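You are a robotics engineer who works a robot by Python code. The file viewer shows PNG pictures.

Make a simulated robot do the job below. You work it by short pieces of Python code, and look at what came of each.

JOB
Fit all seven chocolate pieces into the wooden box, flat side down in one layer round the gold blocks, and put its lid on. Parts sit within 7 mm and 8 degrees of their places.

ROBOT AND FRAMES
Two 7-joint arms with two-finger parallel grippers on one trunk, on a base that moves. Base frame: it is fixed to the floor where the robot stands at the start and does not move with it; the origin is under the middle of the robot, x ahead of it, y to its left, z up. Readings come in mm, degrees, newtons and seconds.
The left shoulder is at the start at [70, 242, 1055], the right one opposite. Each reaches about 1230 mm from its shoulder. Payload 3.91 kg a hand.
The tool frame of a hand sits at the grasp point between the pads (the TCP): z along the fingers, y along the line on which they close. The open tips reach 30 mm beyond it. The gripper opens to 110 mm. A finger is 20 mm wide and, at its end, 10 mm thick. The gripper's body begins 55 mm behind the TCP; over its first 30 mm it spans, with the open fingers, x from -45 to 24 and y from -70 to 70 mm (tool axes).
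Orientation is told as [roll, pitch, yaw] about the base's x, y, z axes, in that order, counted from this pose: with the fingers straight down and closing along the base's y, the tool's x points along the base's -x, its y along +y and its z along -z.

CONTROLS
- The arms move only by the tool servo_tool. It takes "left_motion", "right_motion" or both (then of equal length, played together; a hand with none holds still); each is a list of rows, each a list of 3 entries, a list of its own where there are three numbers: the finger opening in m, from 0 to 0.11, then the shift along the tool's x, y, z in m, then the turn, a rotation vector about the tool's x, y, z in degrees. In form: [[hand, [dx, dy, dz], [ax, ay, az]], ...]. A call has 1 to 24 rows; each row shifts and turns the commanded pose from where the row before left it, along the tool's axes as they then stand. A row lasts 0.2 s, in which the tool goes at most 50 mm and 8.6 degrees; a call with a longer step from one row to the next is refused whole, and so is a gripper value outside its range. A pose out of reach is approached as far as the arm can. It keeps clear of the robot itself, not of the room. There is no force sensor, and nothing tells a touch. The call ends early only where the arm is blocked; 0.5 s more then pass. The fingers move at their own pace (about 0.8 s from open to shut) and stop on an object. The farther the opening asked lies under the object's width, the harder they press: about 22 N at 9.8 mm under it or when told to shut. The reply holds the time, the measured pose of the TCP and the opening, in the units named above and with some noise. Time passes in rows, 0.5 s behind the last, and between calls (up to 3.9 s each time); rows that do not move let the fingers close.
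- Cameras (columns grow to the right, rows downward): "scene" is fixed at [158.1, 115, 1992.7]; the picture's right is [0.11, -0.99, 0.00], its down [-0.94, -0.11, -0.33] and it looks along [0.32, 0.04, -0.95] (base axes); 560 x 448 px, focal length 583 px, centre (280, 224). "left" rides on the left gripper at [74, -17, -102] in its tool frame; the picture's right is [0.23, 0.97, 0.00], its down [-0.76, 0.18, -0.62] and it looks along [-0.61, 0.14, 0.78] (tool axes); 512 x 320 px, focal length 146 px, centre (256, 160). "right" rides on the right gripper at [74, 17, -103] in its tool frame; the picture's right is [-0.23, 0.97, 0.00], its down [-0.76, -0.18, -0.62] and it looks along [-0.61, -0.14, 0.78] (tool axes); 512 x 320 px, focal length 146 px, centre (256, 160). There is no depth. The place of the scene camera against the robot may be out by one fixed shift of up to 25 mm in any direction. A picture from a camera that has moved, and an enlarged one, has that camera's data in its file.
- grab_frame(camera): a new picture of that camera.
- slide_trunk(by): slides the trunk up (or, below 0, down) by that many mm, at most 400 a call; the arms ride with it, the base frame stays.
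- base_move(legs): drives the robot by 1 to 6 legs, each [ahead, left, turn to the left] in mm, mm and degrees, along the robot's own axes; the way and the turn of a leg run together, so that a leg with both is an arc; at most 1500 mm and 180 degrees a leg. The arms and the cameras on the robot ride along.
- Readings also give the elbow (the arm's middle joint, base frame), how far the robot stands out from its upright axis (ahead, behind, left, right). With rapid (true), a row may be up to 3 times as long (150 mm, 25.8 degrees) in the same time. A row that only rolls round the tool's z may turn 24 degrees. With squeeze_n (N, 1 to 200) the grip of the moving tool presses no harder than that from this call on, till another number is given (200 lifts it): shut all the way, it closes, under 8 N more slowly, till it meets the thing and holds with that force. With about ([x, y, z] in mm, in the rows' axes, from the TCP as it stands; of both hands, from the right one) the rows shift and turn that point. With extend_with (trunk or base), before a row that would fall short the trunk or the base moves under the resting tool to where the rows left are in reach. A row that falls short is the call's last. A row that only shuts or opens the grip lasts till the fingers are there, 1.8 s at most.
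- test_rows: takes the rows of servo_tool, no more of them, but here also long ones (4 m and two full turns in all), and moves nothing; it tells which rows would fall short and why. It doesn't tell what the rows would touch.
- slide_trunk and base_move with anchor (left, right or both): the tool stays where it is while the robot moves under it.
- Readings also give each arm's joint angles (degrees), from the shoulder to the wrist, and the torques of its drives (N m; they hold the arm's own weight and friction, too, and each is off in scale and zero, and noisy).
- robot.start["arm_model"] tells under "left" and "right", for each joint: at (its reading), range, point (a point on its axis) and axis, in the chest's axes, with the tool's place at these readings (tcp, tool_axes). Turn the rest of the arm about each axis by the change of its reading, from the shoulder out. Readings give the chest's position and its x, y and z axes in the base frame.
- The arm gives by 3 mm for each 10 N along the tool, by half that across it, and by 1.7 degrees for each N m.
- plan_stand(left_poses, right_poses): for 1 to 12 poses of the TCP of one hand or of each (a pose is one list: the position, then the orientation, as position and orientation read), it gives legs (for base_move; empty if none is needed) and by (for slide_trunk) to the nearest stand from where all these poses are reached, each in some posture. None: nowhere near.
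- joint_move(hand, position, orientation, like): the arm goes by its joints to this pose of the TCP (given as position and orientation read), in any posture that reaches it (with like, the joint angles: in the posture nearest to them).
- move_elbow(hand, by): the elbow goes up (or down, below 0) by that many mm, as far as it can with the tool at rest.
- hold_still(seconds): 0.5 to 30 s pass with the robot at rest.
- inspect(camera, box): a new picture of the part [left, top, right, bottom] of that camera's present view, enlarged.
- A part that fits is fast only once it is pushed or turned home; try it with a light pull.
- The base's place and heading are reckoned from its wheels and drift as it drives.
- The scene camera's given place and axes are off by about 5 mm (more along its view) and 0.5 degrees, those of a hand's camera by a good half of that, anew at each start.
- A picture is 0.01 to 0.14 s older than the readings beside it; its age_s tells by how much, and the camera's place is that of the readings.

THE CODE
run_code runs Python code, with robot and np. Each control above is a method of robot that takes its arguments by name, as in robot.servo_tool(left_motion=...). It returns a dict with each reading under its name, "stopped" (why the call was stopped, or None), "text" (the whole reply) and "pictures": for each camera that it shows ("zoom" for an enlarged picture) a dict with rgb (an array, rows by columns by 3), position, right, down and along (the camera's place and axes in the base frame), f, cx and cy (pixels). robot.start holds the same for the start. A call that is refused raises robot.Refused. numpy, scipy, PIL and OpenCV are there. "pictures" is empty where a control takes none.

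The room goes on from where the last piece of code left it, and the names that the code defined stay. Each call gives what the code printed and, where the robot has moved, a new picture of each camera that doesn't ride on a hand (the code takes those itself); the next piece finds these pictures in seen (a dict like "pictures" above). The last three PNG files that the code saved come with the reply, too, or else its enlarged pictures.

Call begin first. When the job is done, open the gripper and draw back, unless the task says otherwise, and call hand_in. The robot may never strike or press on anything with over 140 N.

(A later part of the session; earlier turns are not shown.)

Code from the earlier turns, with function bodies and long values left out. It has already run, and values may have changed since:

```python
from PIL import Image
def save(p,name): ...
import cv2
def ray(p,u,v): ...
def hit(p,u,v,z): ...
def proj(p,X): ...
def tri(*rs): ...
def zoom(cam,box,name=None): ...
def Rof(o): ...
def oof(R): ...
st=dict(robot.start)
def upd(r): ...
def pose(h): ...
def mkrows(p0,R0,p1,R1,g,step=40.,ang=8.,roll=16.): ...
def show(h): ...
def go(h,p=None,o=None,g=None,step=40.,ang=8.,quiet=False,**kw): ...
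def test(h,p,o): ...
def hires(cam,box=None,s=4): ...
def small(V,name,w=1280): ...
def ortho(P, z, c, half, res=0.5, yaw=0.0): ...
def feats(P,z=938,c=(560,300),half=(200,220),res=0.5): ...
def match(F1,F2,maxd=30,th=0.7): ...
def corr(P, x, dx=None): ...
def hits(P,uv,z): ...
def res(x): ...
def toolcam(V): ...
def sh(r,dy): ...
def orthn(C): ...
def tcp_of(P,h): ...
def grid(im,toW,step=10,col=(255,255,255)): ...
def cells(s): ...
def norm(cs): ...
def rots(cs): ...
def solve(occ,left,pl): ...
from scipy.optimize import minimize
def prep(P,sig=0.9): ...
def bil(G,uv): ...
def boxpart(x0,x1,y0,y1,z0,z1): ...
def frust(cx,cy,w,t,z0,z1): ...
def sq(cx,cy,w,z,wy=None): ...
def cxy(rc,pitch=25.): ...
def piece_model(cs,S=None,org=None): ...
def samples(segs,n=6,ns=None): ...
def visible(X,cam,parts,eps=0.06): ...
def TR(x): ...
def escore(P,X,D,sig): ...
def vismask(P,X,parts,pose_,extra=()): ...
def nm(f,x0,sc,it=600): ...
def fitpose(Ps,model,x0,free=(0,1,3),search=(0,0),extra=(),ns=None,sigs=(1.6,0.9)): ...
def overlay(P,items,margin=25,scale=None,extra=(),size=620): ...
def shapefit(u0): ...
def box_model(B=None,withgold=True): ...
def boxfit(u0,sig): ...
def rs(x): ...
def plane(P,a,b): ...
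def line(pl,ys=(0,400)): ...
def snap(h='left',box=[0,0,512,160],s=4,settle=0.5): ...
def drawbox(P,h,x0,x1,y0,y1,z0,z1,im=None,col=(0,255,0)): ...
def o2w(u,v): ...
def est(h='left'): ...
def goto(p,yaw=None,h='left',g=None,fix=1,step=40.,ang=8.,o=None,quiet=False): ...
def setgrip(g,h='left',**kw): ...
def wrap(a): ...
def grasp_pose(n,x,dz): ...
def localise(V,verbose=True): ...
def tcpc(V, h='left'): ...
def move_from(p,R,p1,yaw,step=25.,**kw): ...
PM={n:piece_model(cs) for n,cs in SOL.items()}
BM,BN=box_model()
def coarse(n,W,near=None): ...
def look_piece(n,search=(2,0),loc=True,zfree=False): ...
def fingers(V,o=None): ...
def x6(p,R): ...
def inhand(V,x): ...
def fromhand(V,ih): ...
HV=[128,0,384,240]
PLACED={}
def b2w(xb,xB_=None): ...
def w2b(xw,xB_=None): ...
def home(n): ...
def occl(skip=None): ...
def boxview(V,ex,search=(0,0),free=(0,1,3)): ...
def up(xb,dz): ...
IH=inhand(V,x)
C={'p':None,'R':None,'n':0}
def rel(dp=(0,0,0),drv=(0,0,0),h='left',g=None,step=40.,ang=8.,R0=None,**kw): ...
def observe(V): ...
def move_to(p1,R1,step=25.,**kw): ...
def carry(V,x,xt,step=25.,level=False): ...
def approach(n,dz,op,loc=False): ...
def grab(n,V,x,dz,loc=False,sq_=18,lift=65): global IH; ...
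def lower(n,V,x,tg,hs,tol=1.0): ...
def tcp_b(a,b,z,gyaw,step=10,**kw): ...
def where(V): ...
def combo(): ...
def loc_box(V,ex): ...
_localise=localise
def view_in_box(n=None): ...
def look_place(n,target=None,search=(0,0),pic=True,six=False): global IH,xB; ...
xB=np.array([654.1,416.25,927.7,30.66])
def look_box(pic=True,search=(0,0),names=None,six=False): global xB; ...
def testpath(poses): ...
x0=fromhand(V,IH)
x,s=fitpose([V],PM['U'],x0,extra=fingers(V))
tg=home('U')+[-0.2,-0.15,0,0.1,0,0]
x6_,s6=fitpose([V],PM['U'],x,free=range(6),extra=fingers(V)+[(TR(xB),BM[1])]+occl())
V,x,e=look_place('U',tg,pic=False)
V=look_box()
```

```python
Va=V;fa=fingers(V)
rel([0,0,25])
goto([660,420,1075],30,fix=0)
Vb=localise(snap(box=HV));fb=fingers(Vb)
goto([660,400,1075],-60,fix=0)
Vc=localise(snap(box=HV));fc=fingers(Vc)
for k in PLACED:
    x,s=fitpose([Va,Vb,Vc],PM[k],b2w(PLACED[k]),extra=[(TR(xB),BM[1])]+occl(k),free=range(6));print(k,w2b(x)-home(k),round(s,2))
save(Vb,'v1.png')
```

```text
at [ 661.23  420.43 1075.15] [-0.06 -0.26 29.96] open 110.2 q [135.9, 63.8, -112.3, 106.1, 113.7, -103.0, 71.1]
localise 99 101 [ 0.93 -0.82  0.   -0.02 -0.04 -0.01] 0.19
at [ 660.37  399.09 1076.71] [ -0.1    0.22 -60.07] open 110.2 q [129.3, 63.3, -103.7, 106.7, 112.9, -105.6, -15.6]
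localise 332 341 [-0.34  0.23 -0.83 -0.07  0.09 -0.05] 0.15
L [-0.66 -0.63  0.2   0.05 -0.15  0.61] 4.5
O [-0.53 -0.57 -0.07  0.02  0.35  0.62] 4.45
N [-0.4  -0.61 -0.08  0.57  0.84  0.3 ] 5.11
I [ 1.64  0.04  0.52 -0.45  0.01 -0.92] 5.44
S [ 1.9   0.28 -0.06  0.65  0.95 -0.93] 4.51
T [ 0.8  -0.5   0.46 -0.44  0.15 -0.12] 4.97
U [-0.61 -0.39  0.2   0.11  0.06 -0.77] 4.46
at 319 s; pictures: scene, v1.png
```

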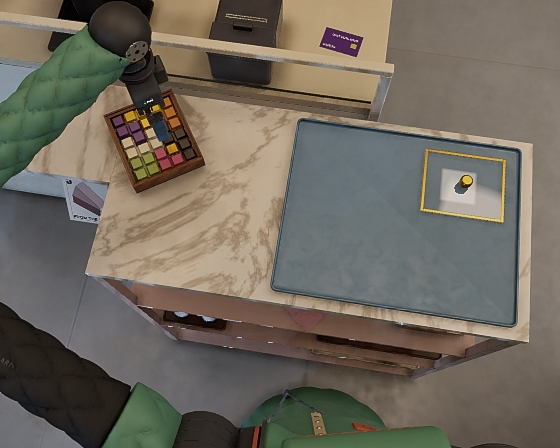

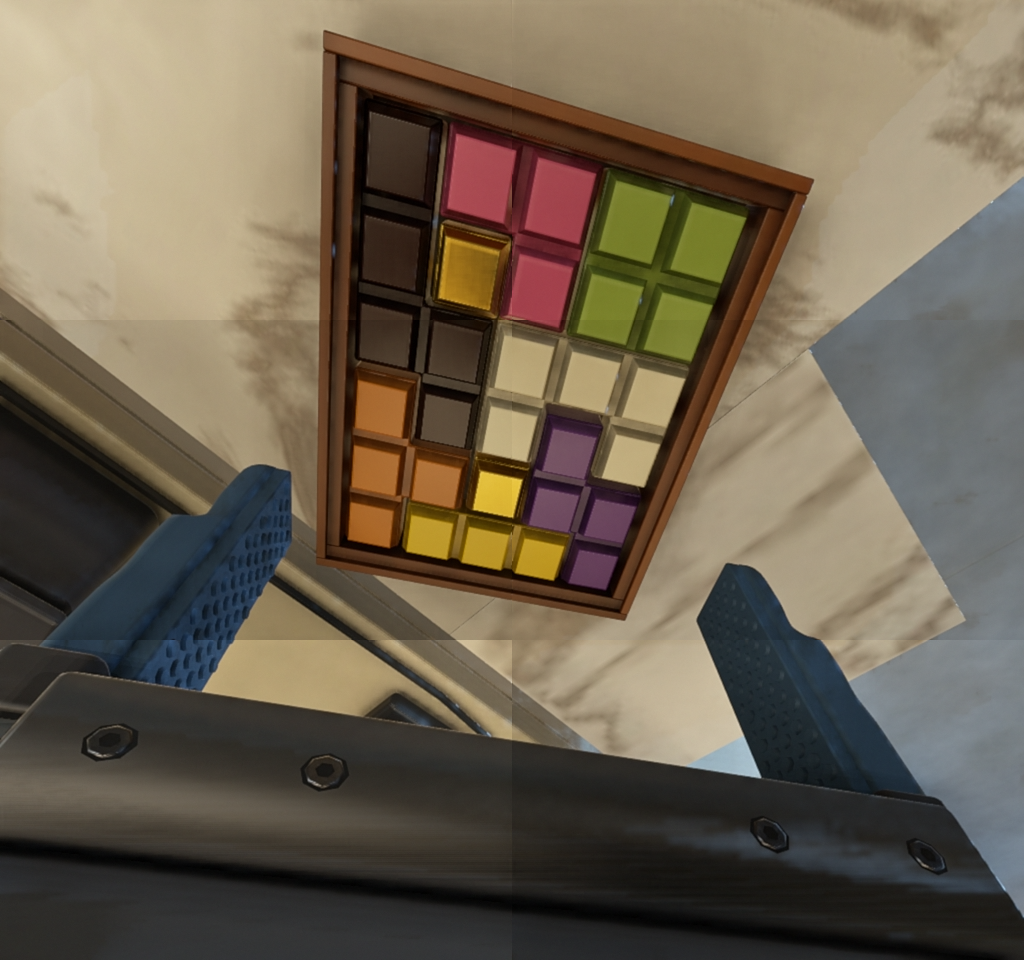

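```python
goto([600,300,1090],-30,fix=0)
r=upd(robot.slide_trunk(by=100,anchor='left'));C['n']=0
testpath([([620,-185,1080],0),([620,-185,960],0)])
goto([640,-180,1080],0,fix=0);print(st['left_elbow'])
D1=snap(box=HV)
goto([560,-150,1040],0,fix=0)
D2=snap(box=HV)
goto([630,-185,1060],-70,fix=0)
D3=snap(box=HV)
Image.fromarray(np.hstack([D1['rgb'][:700,200:840],D3['rgb'][:700,200:840]])).save('v1.png');save(D2,'v2.png')
```

```text
at [ 600.15  299.27 1088.14] [ -0.14  -0.07 -30.4 ] open 110.2 q [134.2, 59.1, -104.8, 115.5, 120.0, -101.3, 26.2]
5 every row is in reach
at [ 641.72 -179.18 1080.84] [-0.09  0.29  0.3 ] open 110.2 q [125.3, 10.5, -105.7, 98.7, 123.6, -77.9, 80.1]
[514.1, 305.9, 1358.0]
at [ 559.38 -148.5  1039.89] [ 0.04 -0.14  0.24] open 110.2 q [126.9, 13.9, -106.2, 112.3, 121.5, -72.3, 88.6]
at [ 630.49 -186.31 1060.22] [  0.19  -0.18 -70.32] open 110.2 q [115.9, 11.6, -96.4, 100.7, 114.2, -84.4, 16.2]
at 331 s; pictures: scene, v1.png, v2.png
```

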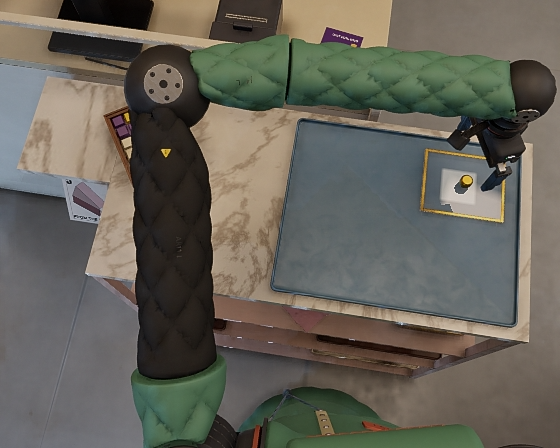

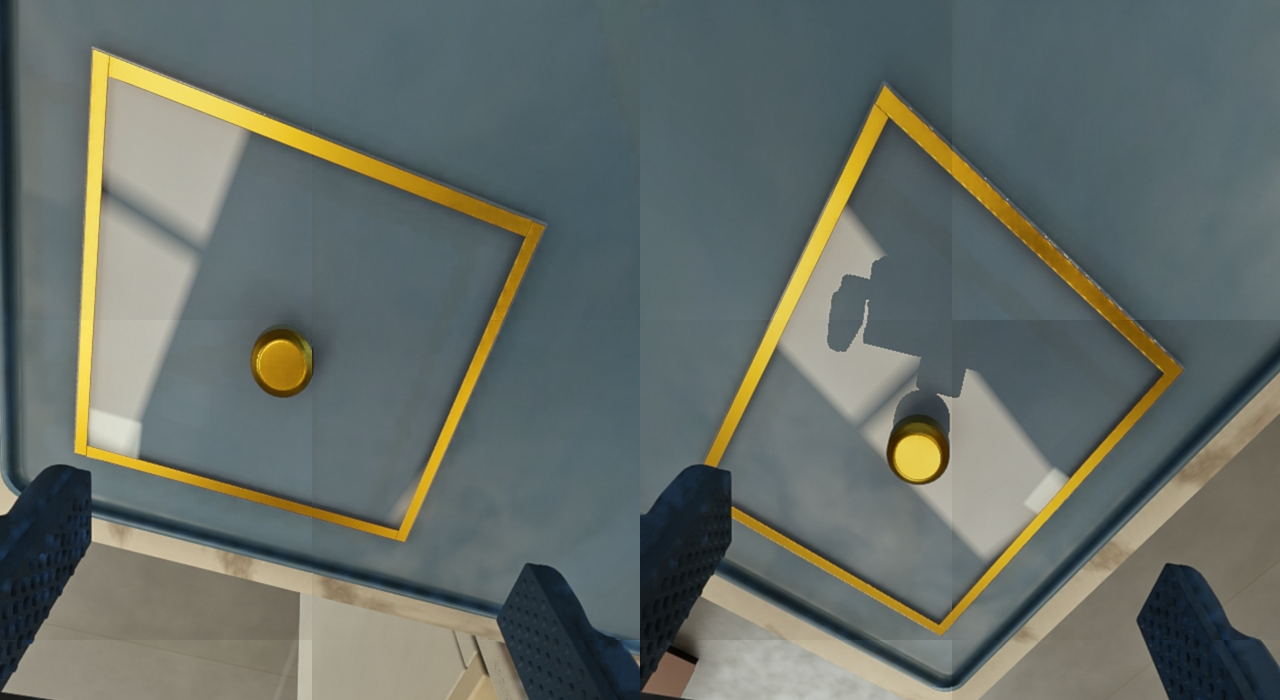

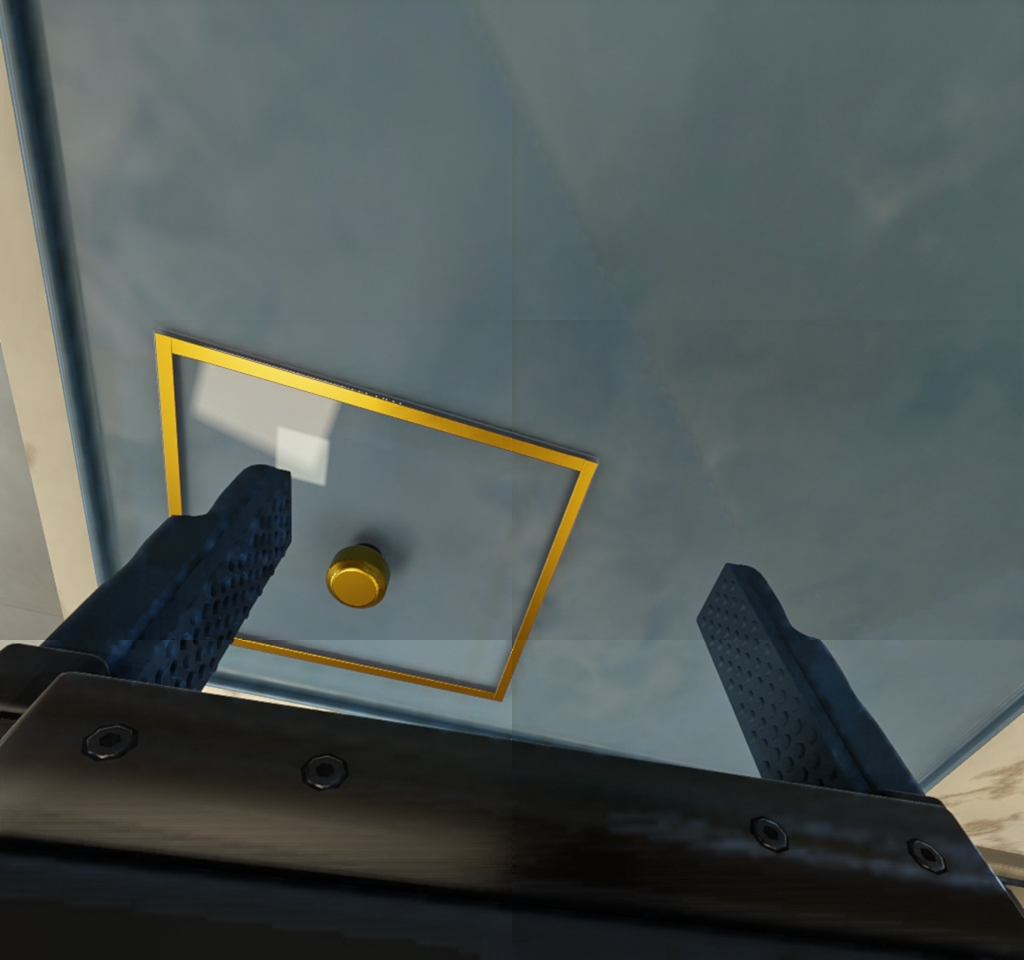

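```python
cs=[tri(ray(D1,200+93,49),ray(D2,155,333),ray(D3,200+884-640,85)),]
c1=[(93,49),(545,226),(405,541),(76,453)];c2=[(155,333),(598,463),(501,700),None];c3=[(1182,370),(884,85),None,(942,634)]
for a,b,c in zip(c1,c2,c3):
    rs_=[ray(D1,a[0]+200,a[1])]+([ray(D2,*b)] if b else [])+([ray(D3,c[0]-440,c[1])] if c else []);print(tri(*rs_))
print('knob top',tri(ray(D1,481,366),ray(D2,353,586),ray(D3,918-440,457)))
goto([560,-185,1060],0,fix=0)
goto([510,-185,1010],o=[0,-25,0],fix=0)
D4=snap(box=[192,100,320,180],s=6);save(D4,'v1.png');print(D4['position'])
```

```text
(array([ 536.1, -152.1, 1202.7]), [50.2, 67.2, 46.7])
(array([ 561.1, -113. ,  927.3]), [1.2, 1.0, 0.7])
(array([ 690.3, -122.2,  931.1]), [1.4, 1.4])
(array([ 685. , -277.4,  927.5]), [0.7, 0.7])
knob top (array([ 623.3, -196.6,  949.6]), [1.4, 1.6, 0.9])
at [ 558.54 -185.29 1058.72] [ 0.23 -0.1   0.01] open 110.2 q [127.5, 10.3, -104.9, 108.5, 123.5, -73.4, 88.3]
at [ 510.52 -184.3  1012.1 ] [ -0.29 -24.91   0.06] open 110.2 q [137.7, 4.5, -111.1, 122.8, 100.0, -62.0, 111.9]
[ 399.61 -201.1  1074.61]
at 335 s; pictures: scene, v1.png
```

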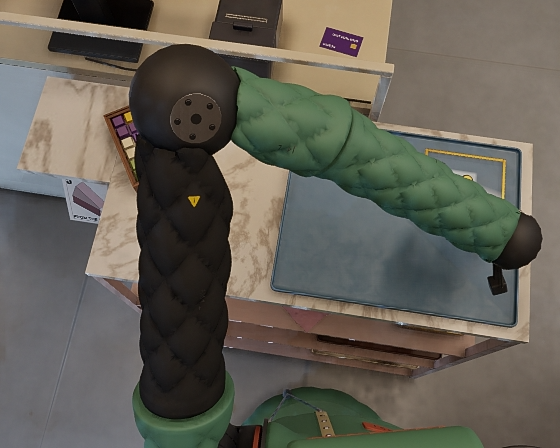

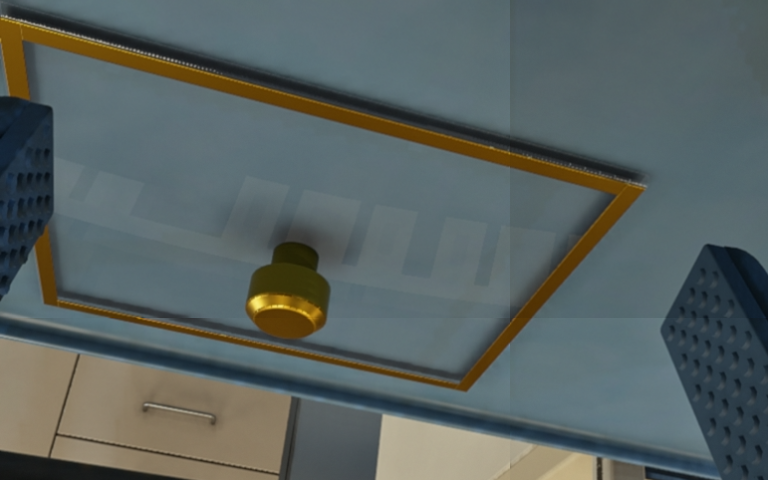

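```python
LS=dict(hx=80.,hy=67.5,fw=5.5)
def lid_model(S=None):
    S=S or LS
    segs=sq(0,0,S['hx'],0,S['hy'])+sq(0,0,S['hx']-S['fw'],0,S['hy']-S['fw'])
    return (np.array(segs,float),[boxpart(-12,12,-12,12,8,24)]),[30]*8
P4=[hit(D1,200+u_,v_,928) for u_,v_ in c1];c=np.mean(P4,0);d=(P4[1]-P4[0]+P4[2]-P4[3]);print(c,np.degrees(np.arctan2(d[1],d[0])),np.linalg.norm(d)/2,np.linalg.norm(P4[0]-P4[3]+P4[1]-P4[2])/2)
Ds=[D1,D2,D3,D4];xl=np.r_[c,np.degrees(np.arctan2(d[1],d[0]))]
def lf(u,sig):
    (segs,parts),ns=lid_model(dict(hx=u[0],hy=u[1],fw=u[2]));X,D=samples(segs,6,ns);p,R=TR(u[3:7]);tot=0
    for i,P in enumerate(Ds):
        tot+=escore(P,X[vs[i]]@R.T+p+u[7+3*i:10+3*i],D[vs[i]]@R.T,sig).sum()
    return -tot/60+0.5*np.sum((u[7:]/0.8)**2)*0.3
(segs,parts),ns=lid_model();X,D=samples(segs,6,ns);vs=[vismask(P,X,parts,xl,fingers(P)) for P in Ds]
u=np.r_[np.linalg.norm(d)/4,67.5,5.5,xl,np.zeros(12)]
for sig in(3.0,1.6,0.9):
    u=minimize(lf,u,args=(sig,),method='Powell',options=dict(direc=np.eye(19)*0.3,xtol=0.01,ftol=1e-6)).x;print(u)
LS.update(hx=u[0],hy=u[1],fw=u[2]);LM,LN=lid_model();xl=u[3:7].copy()
def circ(im,P,c,r,z,col,s=1,o=(0,0)):
    for a in np.radians(np.arange(0,360,8)):
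        q=(proj(P,[c[0]+r*np.cos(a),c[1]+r*np.sin(a),z])-o)*s;cv2.circle(im,(int(q[0]),int(q[1])),1,col,-1)
im=cv2.resize(D4['rgb'][220:360,220:360],None,fx=5,fy=5,interpolation=cv2.INTER_CUBIC);c=xl[:3]+u[16:19]
for r,z,col in((6.5,0,(255,0,0)),(12,10,(0,255,0)),(12,20,(0,255,255)),(9,24,(255,255,255))): circ(im,D4,c,r,c[2]+z,col,5,(220,220))
Image.fromarray(im).save('v1.png')
```

```text
[ 622.04 -194.79  928.  ] 86.86484093566047 157.6991358150522 132.47619692988292
[  78.65   66.26    4.85  622.69 -195.86  929.06   86.7    -0.66    0.72   -0.03   -0.52   -0.89   -0.26    0.79    0.44    0.16    0.37   -0.28    0.14]
[  78.6    66.21    4.76  622.7  -195.86  929.06   86.71   -0.73    0.77   -0.04   -0.63   -1.03   -0.21    0.88    0.5     0.14    0.52   -0.3     0.15]
[  78.57   66.19    4.77  622.7  -195.86  929.07   86.71   -0.76    0.76   -0.03   -0.67   -1.12   -0.26    0.93    0.49    0.1     0.44   -0.24    0.2 ]
at 335 s; pictures: v1.png
```

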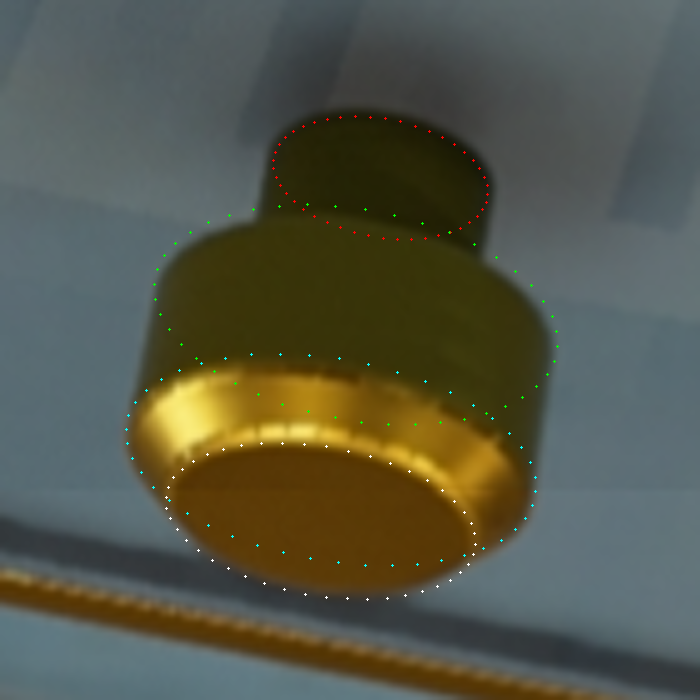

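```python
goto([560,-190,1050],0,fix=0)
goto([xl[0],xl[1],1020],xl[3]-90,g=0.046,fix=0)
WV=[64,0,448,240]
def look_lid(x0,free=(0,1,2,3),search=(0,0)):
    V=snap(box=WV);x,s=fitpose([V],LM,x0,free=free,search=search,extra=fingers(V),ns=LN,sigs=(3.0,1.6,0.9));print('lid',x,round(s,2),'in hand',inhand(V,x)[0],'open',st['left_opening']);return V,x,s
V,xl,s=look_lid(xl,search=(2,0));assert s>4
C['n']=0;observe(V);move_to(xl[:3]+[0,0,62],Rof([0,0,xl[3]-90]))
V,xl,s=look_lid(xl,search=(2,0));assert s>4
Image.fromarray(overlay(V,[(LM,xl)],extra=fingers(V),size=900)).save('o1.png')
```

```text
at [ 559.38 -191.13 1049.09] [-0.23  0.13 -0.01] open 110.2 q [127.5, 9.4, -105.7, 108.3, 123.7, -72.0, 88.3]
at [ 620.35 -196.23 1021.71] [ 0.27  0.01 -2.94] open 45.6 q [123.6, 8.3, -107.8, 102.0, 120.9, -73.2, 80.7]
lid [ 622.98 -197.16  929.4    86.79] 5.33 in hand [-2.57 -0.94 92.38] open 45.6
lid [ 622.76 -197.45  928.42   86.75] 5.39 in hand [ 2.63 -1.26 60.72] open 45.6
at 339 s; pictures: scene, o1.png
```

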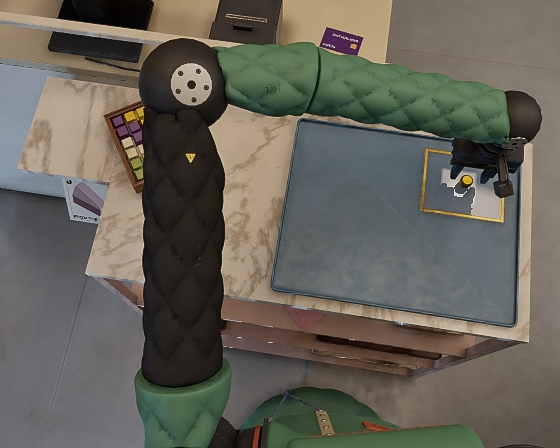

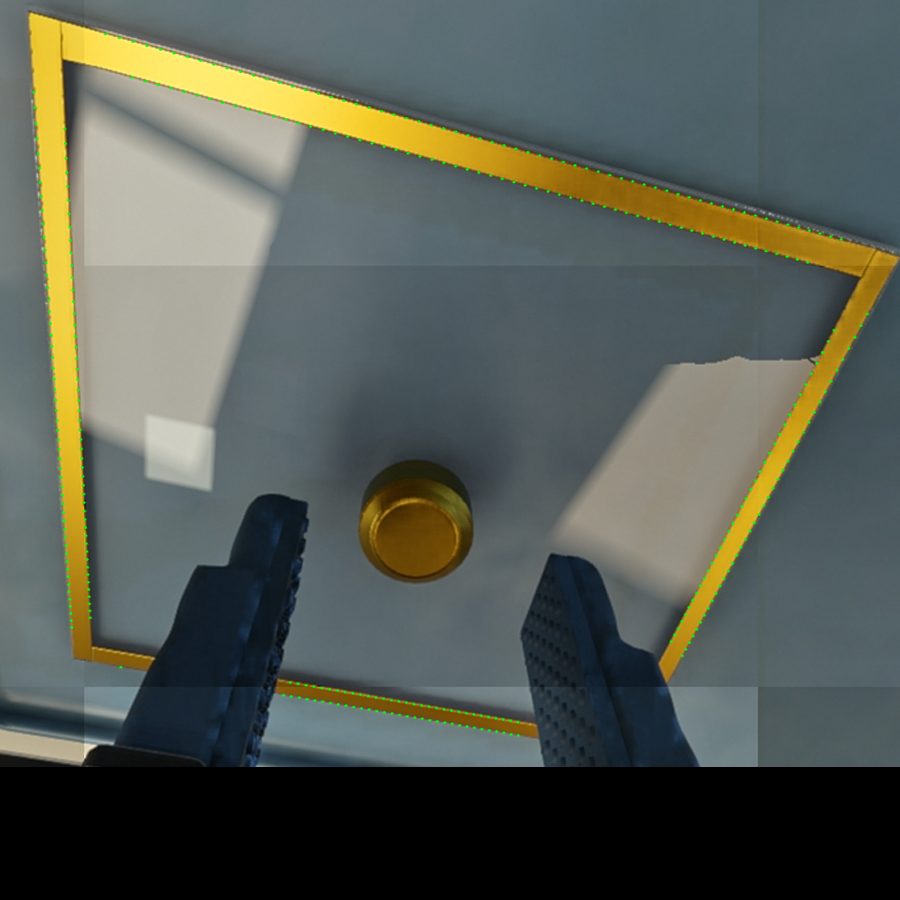

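```python
observe(V);move_to(xl[:3]+[0,0,44],Rof([0,0,xl[3]-90]),step=9)
V,xl,s=look_lid(xl,search=(2,0));observe(V)
move_to(xl[:3]+[0,0,35],Rof([0,0,xl[3]-90]),step=5)
V,xl,s=look_lid(xl,search=(2,0));assert s>4 and np.abs(inhand(V,xl)[0][:2]).max()<2.5
setgrip(0.0,squeeze_n=25)
V,xl,s=look_lid(xl,search=(2,0));IH=inhand(V,xl)
rel([0,0,12],step=5);rel([0,0,20],step=12)
V=snap(box=WV);x0=fromhand(V,IH);x,s=fitpose([V],LM,x0,free=range(6),extra=fingers(V),ns=LN);print(x-x0,s,st['left_opening'])
Image.fromarray(overlay(V,[(LM,x)],extra=fingers(V),size=900)).save('o1.png')
```

```text
lid [ 624.31 -195.55  928.15   86.85] 5.54 in hand [ 0.3   0.65 43.44] open 45.6
lid [ 623.15 -195.69  929.27   86.71] 5.6 in hand [ 1.84 -1.28 34.91] open 45.6
opening 23.1
lid [ 623.55 -195.33  928.87   86.76] 5.49 in hand [ 1.6   0.21 34.92] open 23.1
[-0.16  0.26  0.34 -0.09 -0.1   0.34] 5.328648470574708 23.1
at 345 s; pictures: scene, o1.png
```

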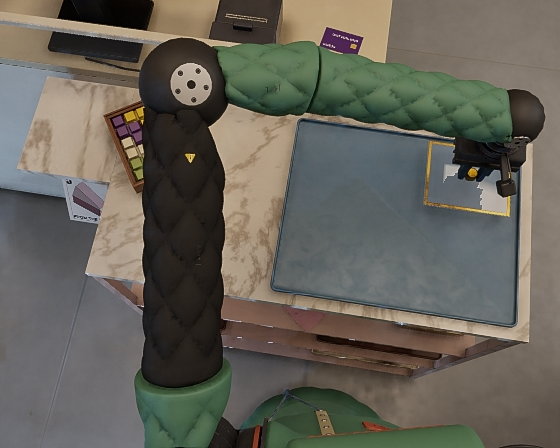

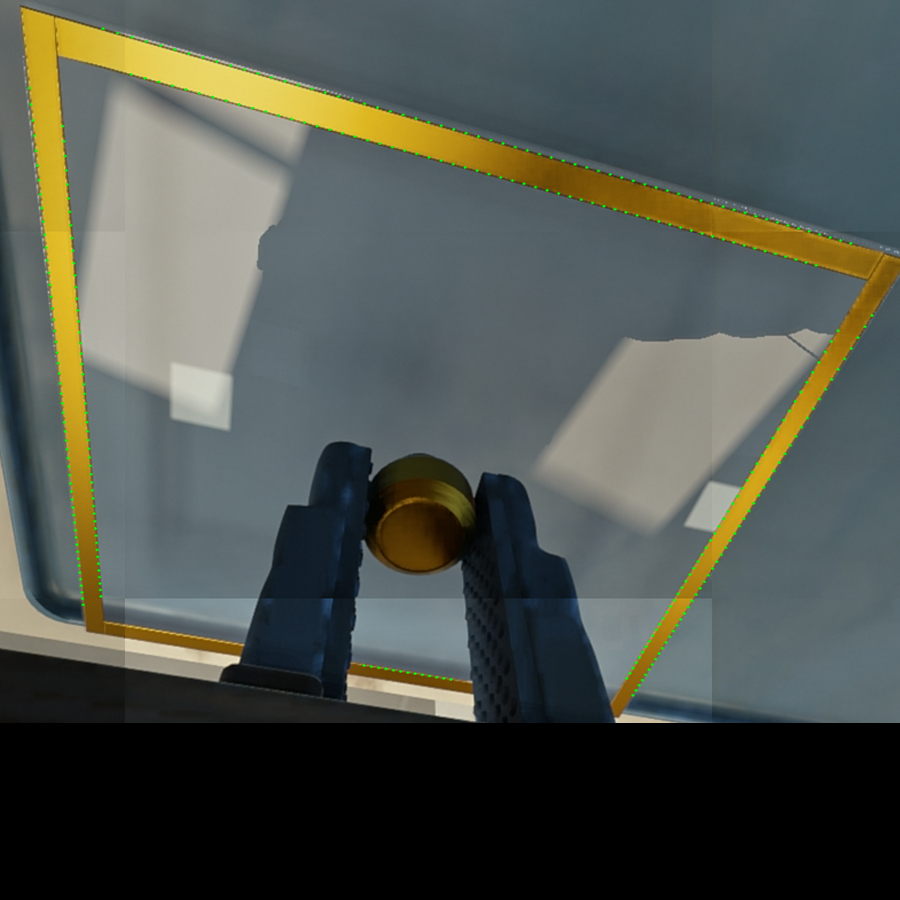

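```python
IH=inhand(V,x);C['n']=0
rel([0,0,45],step=20)
rel([-15,500,0],[0,0,-56],step=25)
def look_lidbox(six=True,search=(0,0)):
    global xB,IH
    V=_localise(snap(box=WV));fx=fingers(V);x0=fromhand(V,IH)
    x,s=fitpose([V],LM,x0,free=range(6) if six else (0,1,3),extra=fx,ns=LN)
    fr=[boxpart(-79.5,79.5,60.5,67,-5,0),boxpart(-79.5,79.5,-67,-60.5,-5,0),boxpart(73,79.5,-67,67,-5,0),boxpart(-79.5,-73,-67,67,-5,0),boxpart(-12,12,-12,12,0,24)]
    M,ns=combo();xb,sb=fitpose([V],M,xB,search=search,free=(0,1,2,3),extra=fx+[(TR(x),fr)],ns=ns)
    e=w2b(x,xb);print('box',xb,round(sb,2),'| lid',round(s,2),'slip',x-x0,'\n  lid in box frame',e,st['left_opening'])
    Image.fromarray(overlay(V,[(M,xb),(LM,x)],extra=fx+[(TR(x),fr)],size=1000)).save('o1.png')
    return V,x,xb,e
V=_localise(snap(box=WV));x0=fromhand(V,IH);x,s=fitpose([V],LM,x0,free=range(6),extra=fingers(V),ns=LN);print(x,x-x0,s);IH=inhand(V,x)
assert s>4 and x[2]>990
carry(V,x,b2w([0,0,62,0,0,0]),step=20)
V,x,xb,e=look_lidbox(search=(1,0));show('left')
```

```text
localise 271 285 [0.32 1.96 0.32 0.09 0.1  0.01] 0.16
[ 610.69  308.34 1007.43   30.67   -0.08    1.31] [ 0.61  0.37  0.26 -0.02 -0.13  0.79] 5.519765088812348
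localise 460 471 [-1.04  1.4  -0.21 -0.    0.06 -0.04] 0.15
box [654.12 416.08 927.71  30.68] 2.99 | lid 5.23 slip [ 0.22 -0.11  0.08 -0.03  0.19  0.14] 
  lid in box frame [-1.25 -2.39 61.11 -0.1   0.27  1.02] 23.1
left [653.9, 410.1, 1023.6] [0.4, 0.2, -59.2] open 23.1 q [123.6, 68.9, -111.2, 115.2, 104.3, -94.1, -14.6] t 354.6
at 355 s; pictures: scene, o1.png
```

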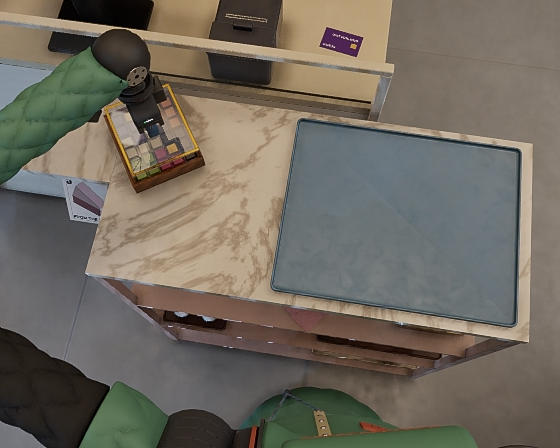

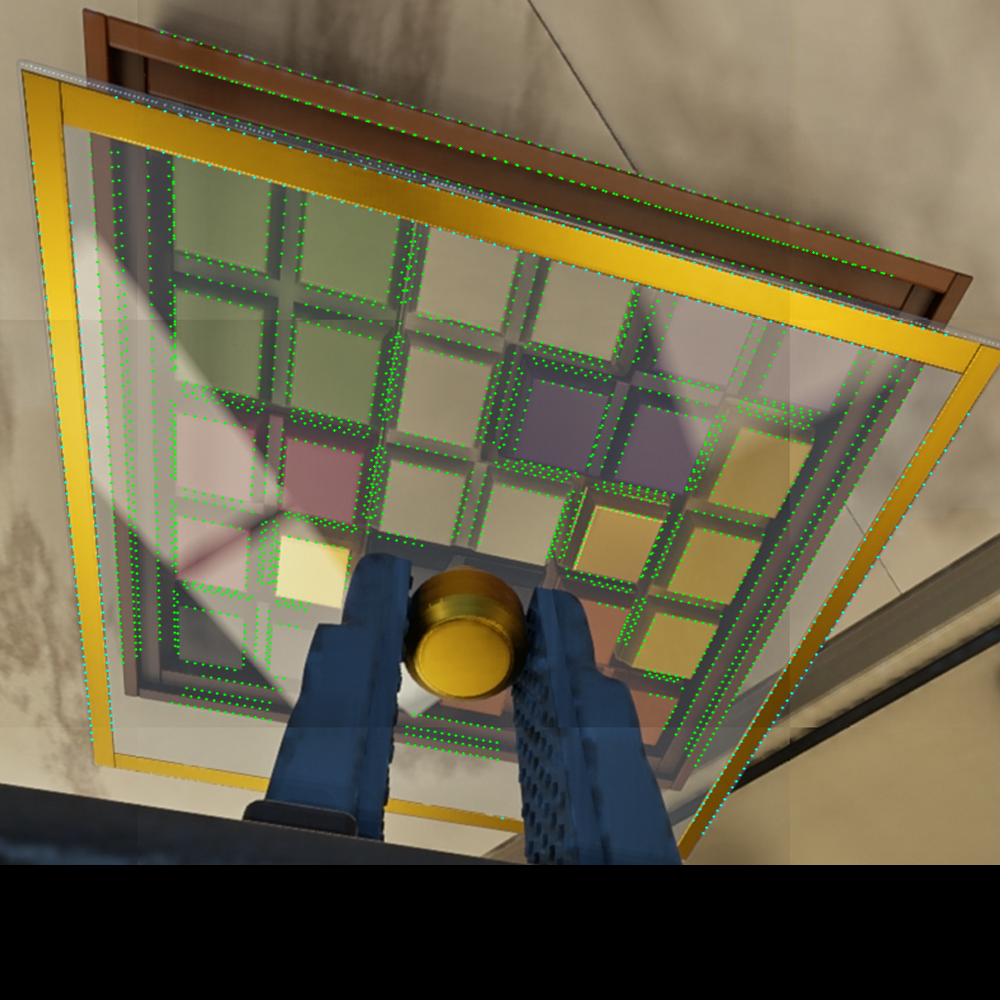

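```python
xB=np.array([654.05,416.15,927.7,30.66])
for h in (44,35):
    IH=inhand(V,x);carry(V,x,b2w([0,0,h,0,0,0]),step=8,level=True)
    V,x,xb,e=look_lidbox()
```

```text
localise 414 433 [ 0.4  -0.23 -0.31  0.   -0.05 -0.04] 0.14
box [654.17 416.05 927.66  30.68] 2.9 | lid 5.47 slip [ 0.18  0.11  0.25 -0.02 -0.21  0.41] 
  lid in box frame [ 0.59  0.12 44.64 -0.13 -0.16  0.73] 23.1
localise 335 349 [-0.47  0.28  0.03  0.01  0.   -0.05] 0.15
box [654.2  416.13 927.91  30.66] 3.06 | lid 5.75 slip [-0.01 -0.01  0.02  0.01  0.03 -0.  ] 
  lid in box frame [ 1.55 -0.05 34.58 -0.09  0.01 -0.06] 23.1
at 357 s; pictures: scene, o1.png
```

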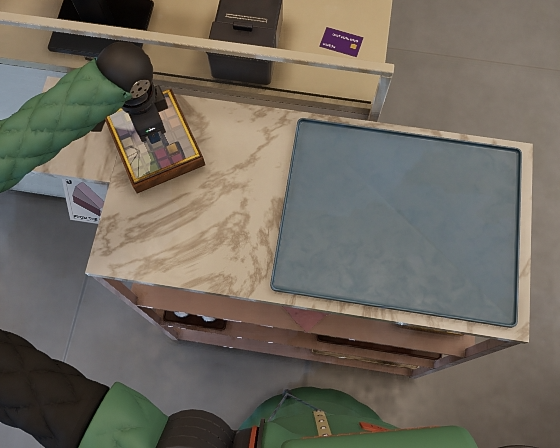

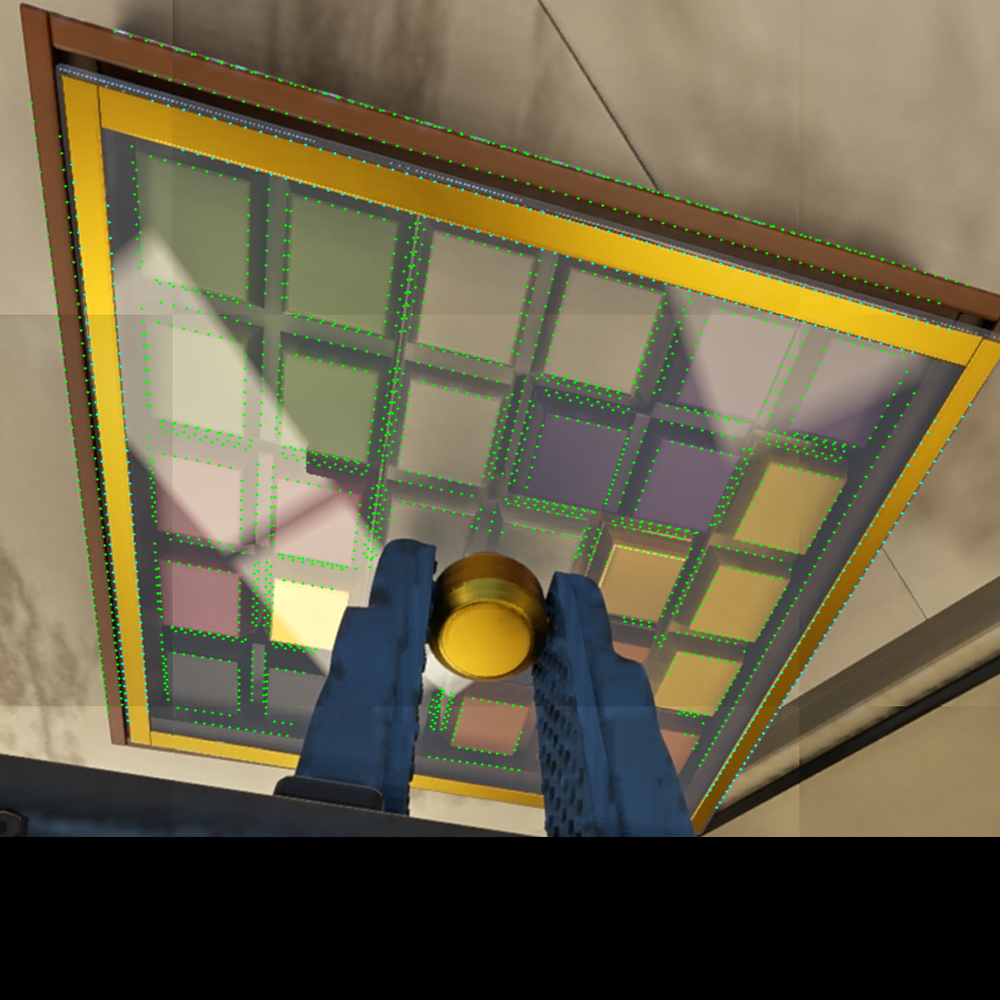

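```python
for h in (32.5,30,28):
    IH=inhand(V,x);carry(V,x,b2w([0,0,h,0,0,0]),step=2,level=True)
    V,x,xb,e=look_lidbox();print('  tcp z',tcpc(V)[0][2].round(2),'cmd',C['p'][2].round(2),st['left_joint torques'])
    if np.abs(e[:2]).max()>1.8: break
```

```text
localise 360 376 [-0.48  0.66 -0.89 -0.09 -0.05 -0.02] 0.15
box [654.16 416.18 927.81  30.67] 2.99 | lid 5.56 slip [-0.08 -0.01 -0.12  0.06 -0.01 -0.08] 
  lid in box frame [ 0.2  -0.53 33.06 -0.03 -0.01 -0.14] 23.1
  tcp z 994.91 cmd 994.11 [33.38, -15.81, 18.75, -5.38, -0.71, 0.24, 0.07]
localise 341 357 [ 0.24 -0.41  0.81 -0.    0.04 -0.07] 0.13
box [654.13 416.17 927.84  30.62] 3.15 | lid 5.56 slip [ 0.51  0.3   0.4  -0.05 -0.13  0.97] 
  lid in box frame [ 1.06  0.09 31.37 -0.03 -0.24  1.05] 23.1
  tcp z 992.85 cmd 991.74 [32.34, -15.95, 17.96, -5.31, -0.82, 0.24, 0.05]
localise 295 307 [-0.21  0.84 -0.18 -0.05  0.07 -0.03] 0.15
box [654.02 416.06 927.82  30.68] 3.02 | lid 5.3 slip [-0.74 -0.37  2.01 -0.15  0.02  0.47] 
  lid in box frame [ 0.42  0.1  30.9  -0.14 -0.05  0.81] 23.2
  tcp z 990.31 cmd 989.28 [31.05, -14.81, 16.73, -1.32, 0.51, -0.27, 0.17]
at 361 s; pictures: scene, o1.png
```

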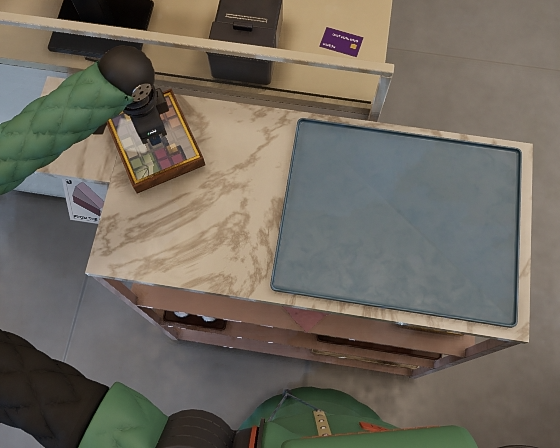

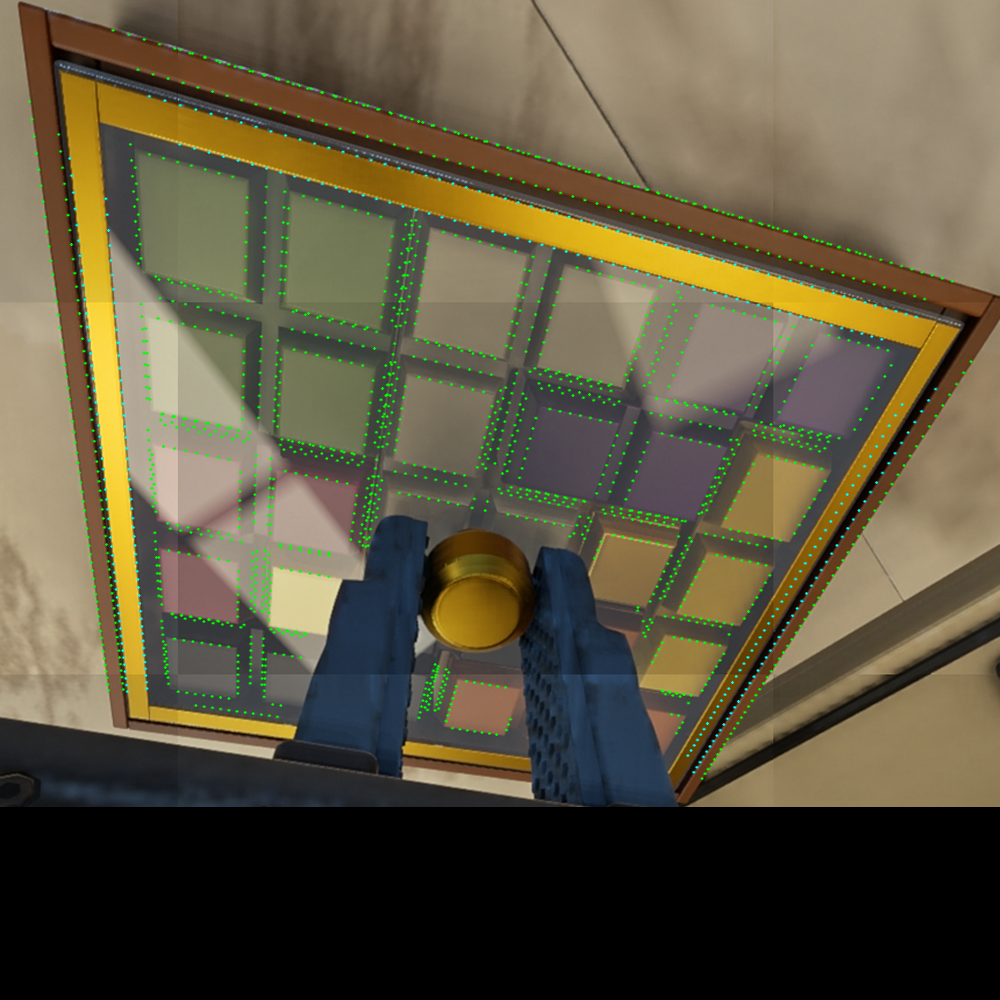

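```python
fx=fingers(V);out=[]
for dz in(-4,-2,0):
    for tp in(-2,0,2,4):
        for tr in (-1,1):
            y=b2w([0,0,30.5+dz,0,tr,tp]);xx,ss_=fitpose([V],LM,y,free=range(6),extra=fx,ns=LN,sigs=(3.0,1.6,0.9));out.append((ss_,w2b(xx,xb),xx))
out.sort(key=lambda t:-t[0])
for o in out[:8]: print(round(o[0],2),o[1])
p,R=tcpc(V);print(p,oof(R))
Image.fromarray(overlay(V,[(LM,out[0][2])],extra=fx,size=1200)).save('o1.png')
Za=zoom('scene',[95,85,215,200],'a.png')
```

```text
5.99 [-1.16 -0.07 28.51 -0.05 -0.14 -0.38]
5.99 [-1.16 -0.07 28.51 -0.05 -0.14 -0.39]
5.99 [-1.15 -0.07 28.52 -0.06 -0.16 -0.37]
5.99 [-1.15 -0.07 28.51 -0.06 -0.15 -0.37]
5.99 [-1.16 -0.07 28.51 -0.05 -0.14 -0.39]
5.99 [-1.14 -0.07 28.52 -0.06 -0.16 -0.36]
5.99 [-1.15 -0.07 28.52 -0.06 -0.16 -0.37]
5.99 [-1.15 -0.07 28.52 -0.06 -0.15 -0.37]
[653.   413.63 990.31] [  2.27  -0.02 -59.11]
at 361 s; pictures: o1.png, a.png
```

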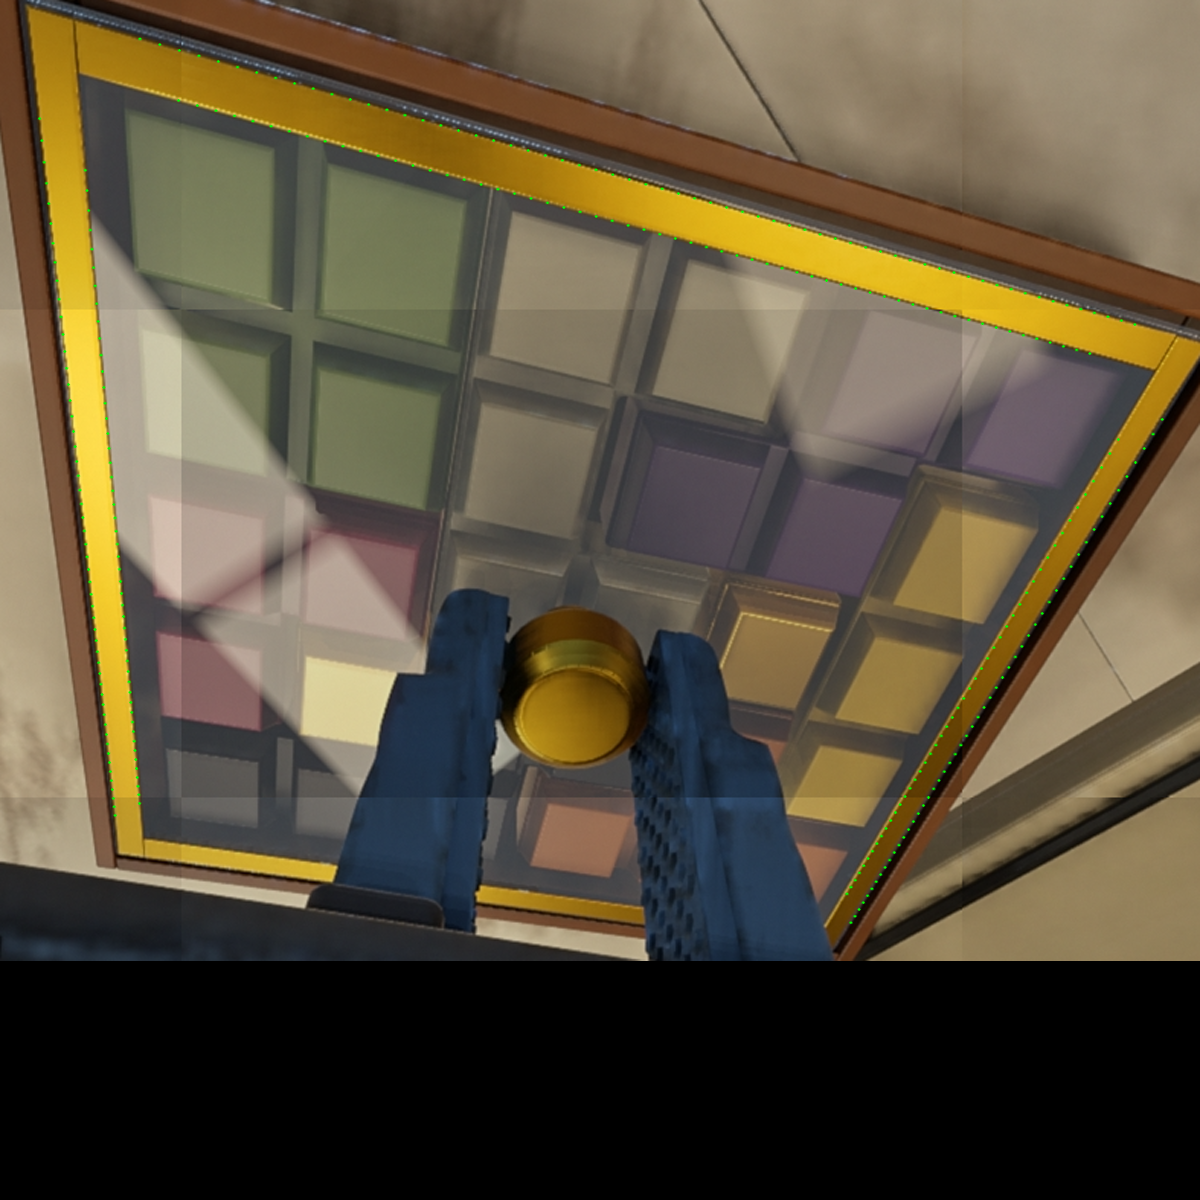

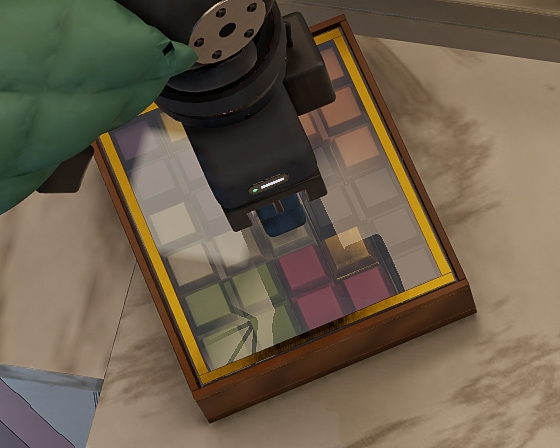

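```python
def lidfit(Vs,extra=(),xb_=None):
    out=[]
    for dz in(-1.5,1.5):
        for da in(-1.5,1.5):
            xx,ss_=fitpose(Vs,LM,b2w([da,0,28+dz,0,0,0]),free=range(6),extra=extra,ns=LN,sigs=(3.0,1.6,0.9));out.append((ss_,xx))
    out.sort(key=lambda t:-t[0]);print('lid',w2b(out[0][1],xb_),'score',round(out[0][0],2));return out[0][1]
x=out[0][2];observe(V);C['n']=0;observe(V)
p,R=tcpc(V);R1=Rof([0.9,0,-59.1]);D=R1@R.T;q=x[:3];qt=b2w([-0.3,0,27.2,0,0,0])[:3]
move_to(qt+D@(p-q),R1,step=1)
V=_localise(snap(box=WV));x=lidfit([V],fingers(V));p,R=tcpc(V);print(p,oof(R),C['p'],st['left_joint torques'],inhand(V,x)[0])
rel([0,0,-2],step=1)
V=_localise(snap(box=WV));x=lidfit([V],fingers(V));p,R=tcpc(V);print(p,oof(R),C['p'],st['left_joint torques'],inhand(V,x)[0])
```

```text
localise 309 322 [-0.09  1.69  0.43  0.04  0.    0.03] 0.14
lid [-1.52 -0.15 28.54 -0.02 -0.08 -0.66] score 6.0
[653.25 413.7  990.11] [  1.36   0.12 -59.05] [654.44 414.63 988.89] [29.73, -15.36, 16.18, -3.12, 0.48, 0.1, 0.08] [ 1.48 -0.39 33.88]
localise 309 318 [-0.06  1.67  0.34  0.03  0.01  0.03] 0.14
lid [-1.43 -0.16 28.53 -0.04 -0.12 -0.45] score 5.97
[653.21 413.67 990.05] [  1.37   0.1  -59.06] [654.44 414.63 986.89] [27.26, -14.4, 13.58, -2.83, 0.28, -0.2, 0.13] [ 1.49 -0.25 33.82]
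at 363 s; pictures: scene, 1773_zoom.png, 1774_zoom.png, 1775_zoom.png
```

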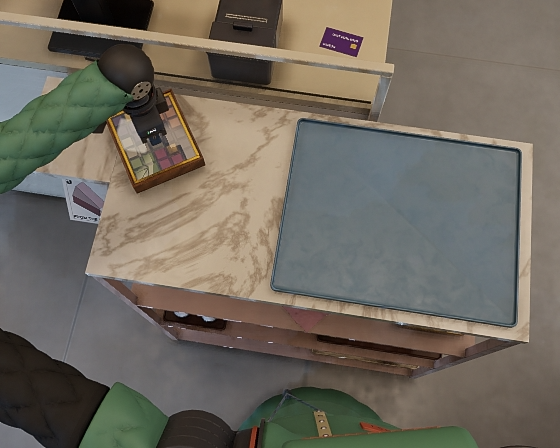

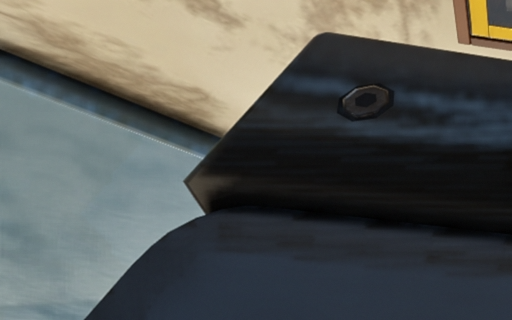

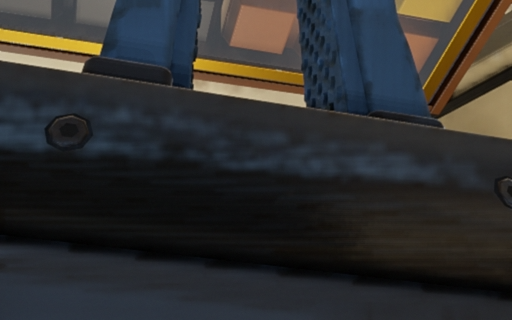

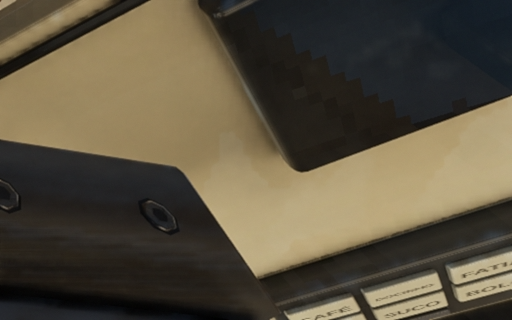

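```python
rel([-1.0,-0.8,3.0],step=1.5)
setgrip(0.05)
rel([0,0,30],step=10);setgrip(0.11);rel([0,0,50],step=25)
E1=_localise(snap(box=WV));x=lidfit([E1],fingers(E1))
goto([640,400,1075],30,fix=0)
E2=_localise(snap(box=WV));x=lidfit([E2],fingers(E2))
goto([560,350,1060],30,fix=0)
goto([545,345,1020],o=[0,-20,25],fix=0)
E3=_localise(snap(box=WV))
x=lidfit([E1,E2,E3])
M,ns=combo();xb,sb=fitpose([E1,E2],M,xB,free=(0,1,2,3),ns=ns);print('box',xb,sb)
for k in PLACED:
    xx,s=fitpose([E1,E2],PM[k],b2w(PLACED[k]),extra=[(TR(xB),BM[1])]+occl(k));print(k,(w2b(xx)-home(k))[[0,1,3]],round(s,2))
Image.fromarray(E2['rgb'][:700,400:1200]).save('v1.png')
Zs=hires('left',[180,70,350,176],s=6);save(Zs,'v2.png')
```

```text
opening 50.3
opening 109.9
localise 489 505 [-0.03  0.82  0.56 -0.01  0.08 -0.04] 0.15
lid [-1.31 -0.14 28.9  -0.05  0.21  0.31] score 5.93
at [ 639.29  400.67 1074.66] [-0.06  0.06 30.15] open 109.9 q [131.2, 67.4, -114.3, 115.0, 109.4, -96.3, 75.5]
localise 503 508 [ 0.09  0.45 -0.68 -0.01  0.01 -0.06] 0.14
lid [-1.71 -0.51 28.79 -0.01  0.2  -0.34] score 5.62
at [ 559.09  349.25 1058.91] [-0.07 -0.1  30.01] open 109.9 q [132.2, 69.8, -112.7, 127.0, 111.0, -95.3, 85.3]
at [ 546.39  345.21 1019.77] [  0.2  -20.21  24.85] open 109.9 q [133.0, 72.3, -115.4, 138.0, 89.5, -90.9, 87.7]
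localise 938 961 [-0.08 -0.08  0.43  0.    0.   -0.  ] 0.15
lid [-1.62 -0.24 28.49  0.04  0.12 -0.34] score 5.46
box [653.84 416.04 927.76  30.66] 3.384498667463368
L [-0.73 -0.48 -0.01] 2.85
O [-0.55 -0.59  0.1 ] 3.13
N [-0.44 -0.71  0.63] 2.22
I [ 1.18  0.11 -0.51] 3.58
S [ 1.44 -0.09  0.19] 2.66
T [ 0.39 -0.49 -0.6 ] 2.98
U [-1.13 -0.35 -0.01] 3.26
at 374 s; pictures: scene, v1.png, v2.png
```

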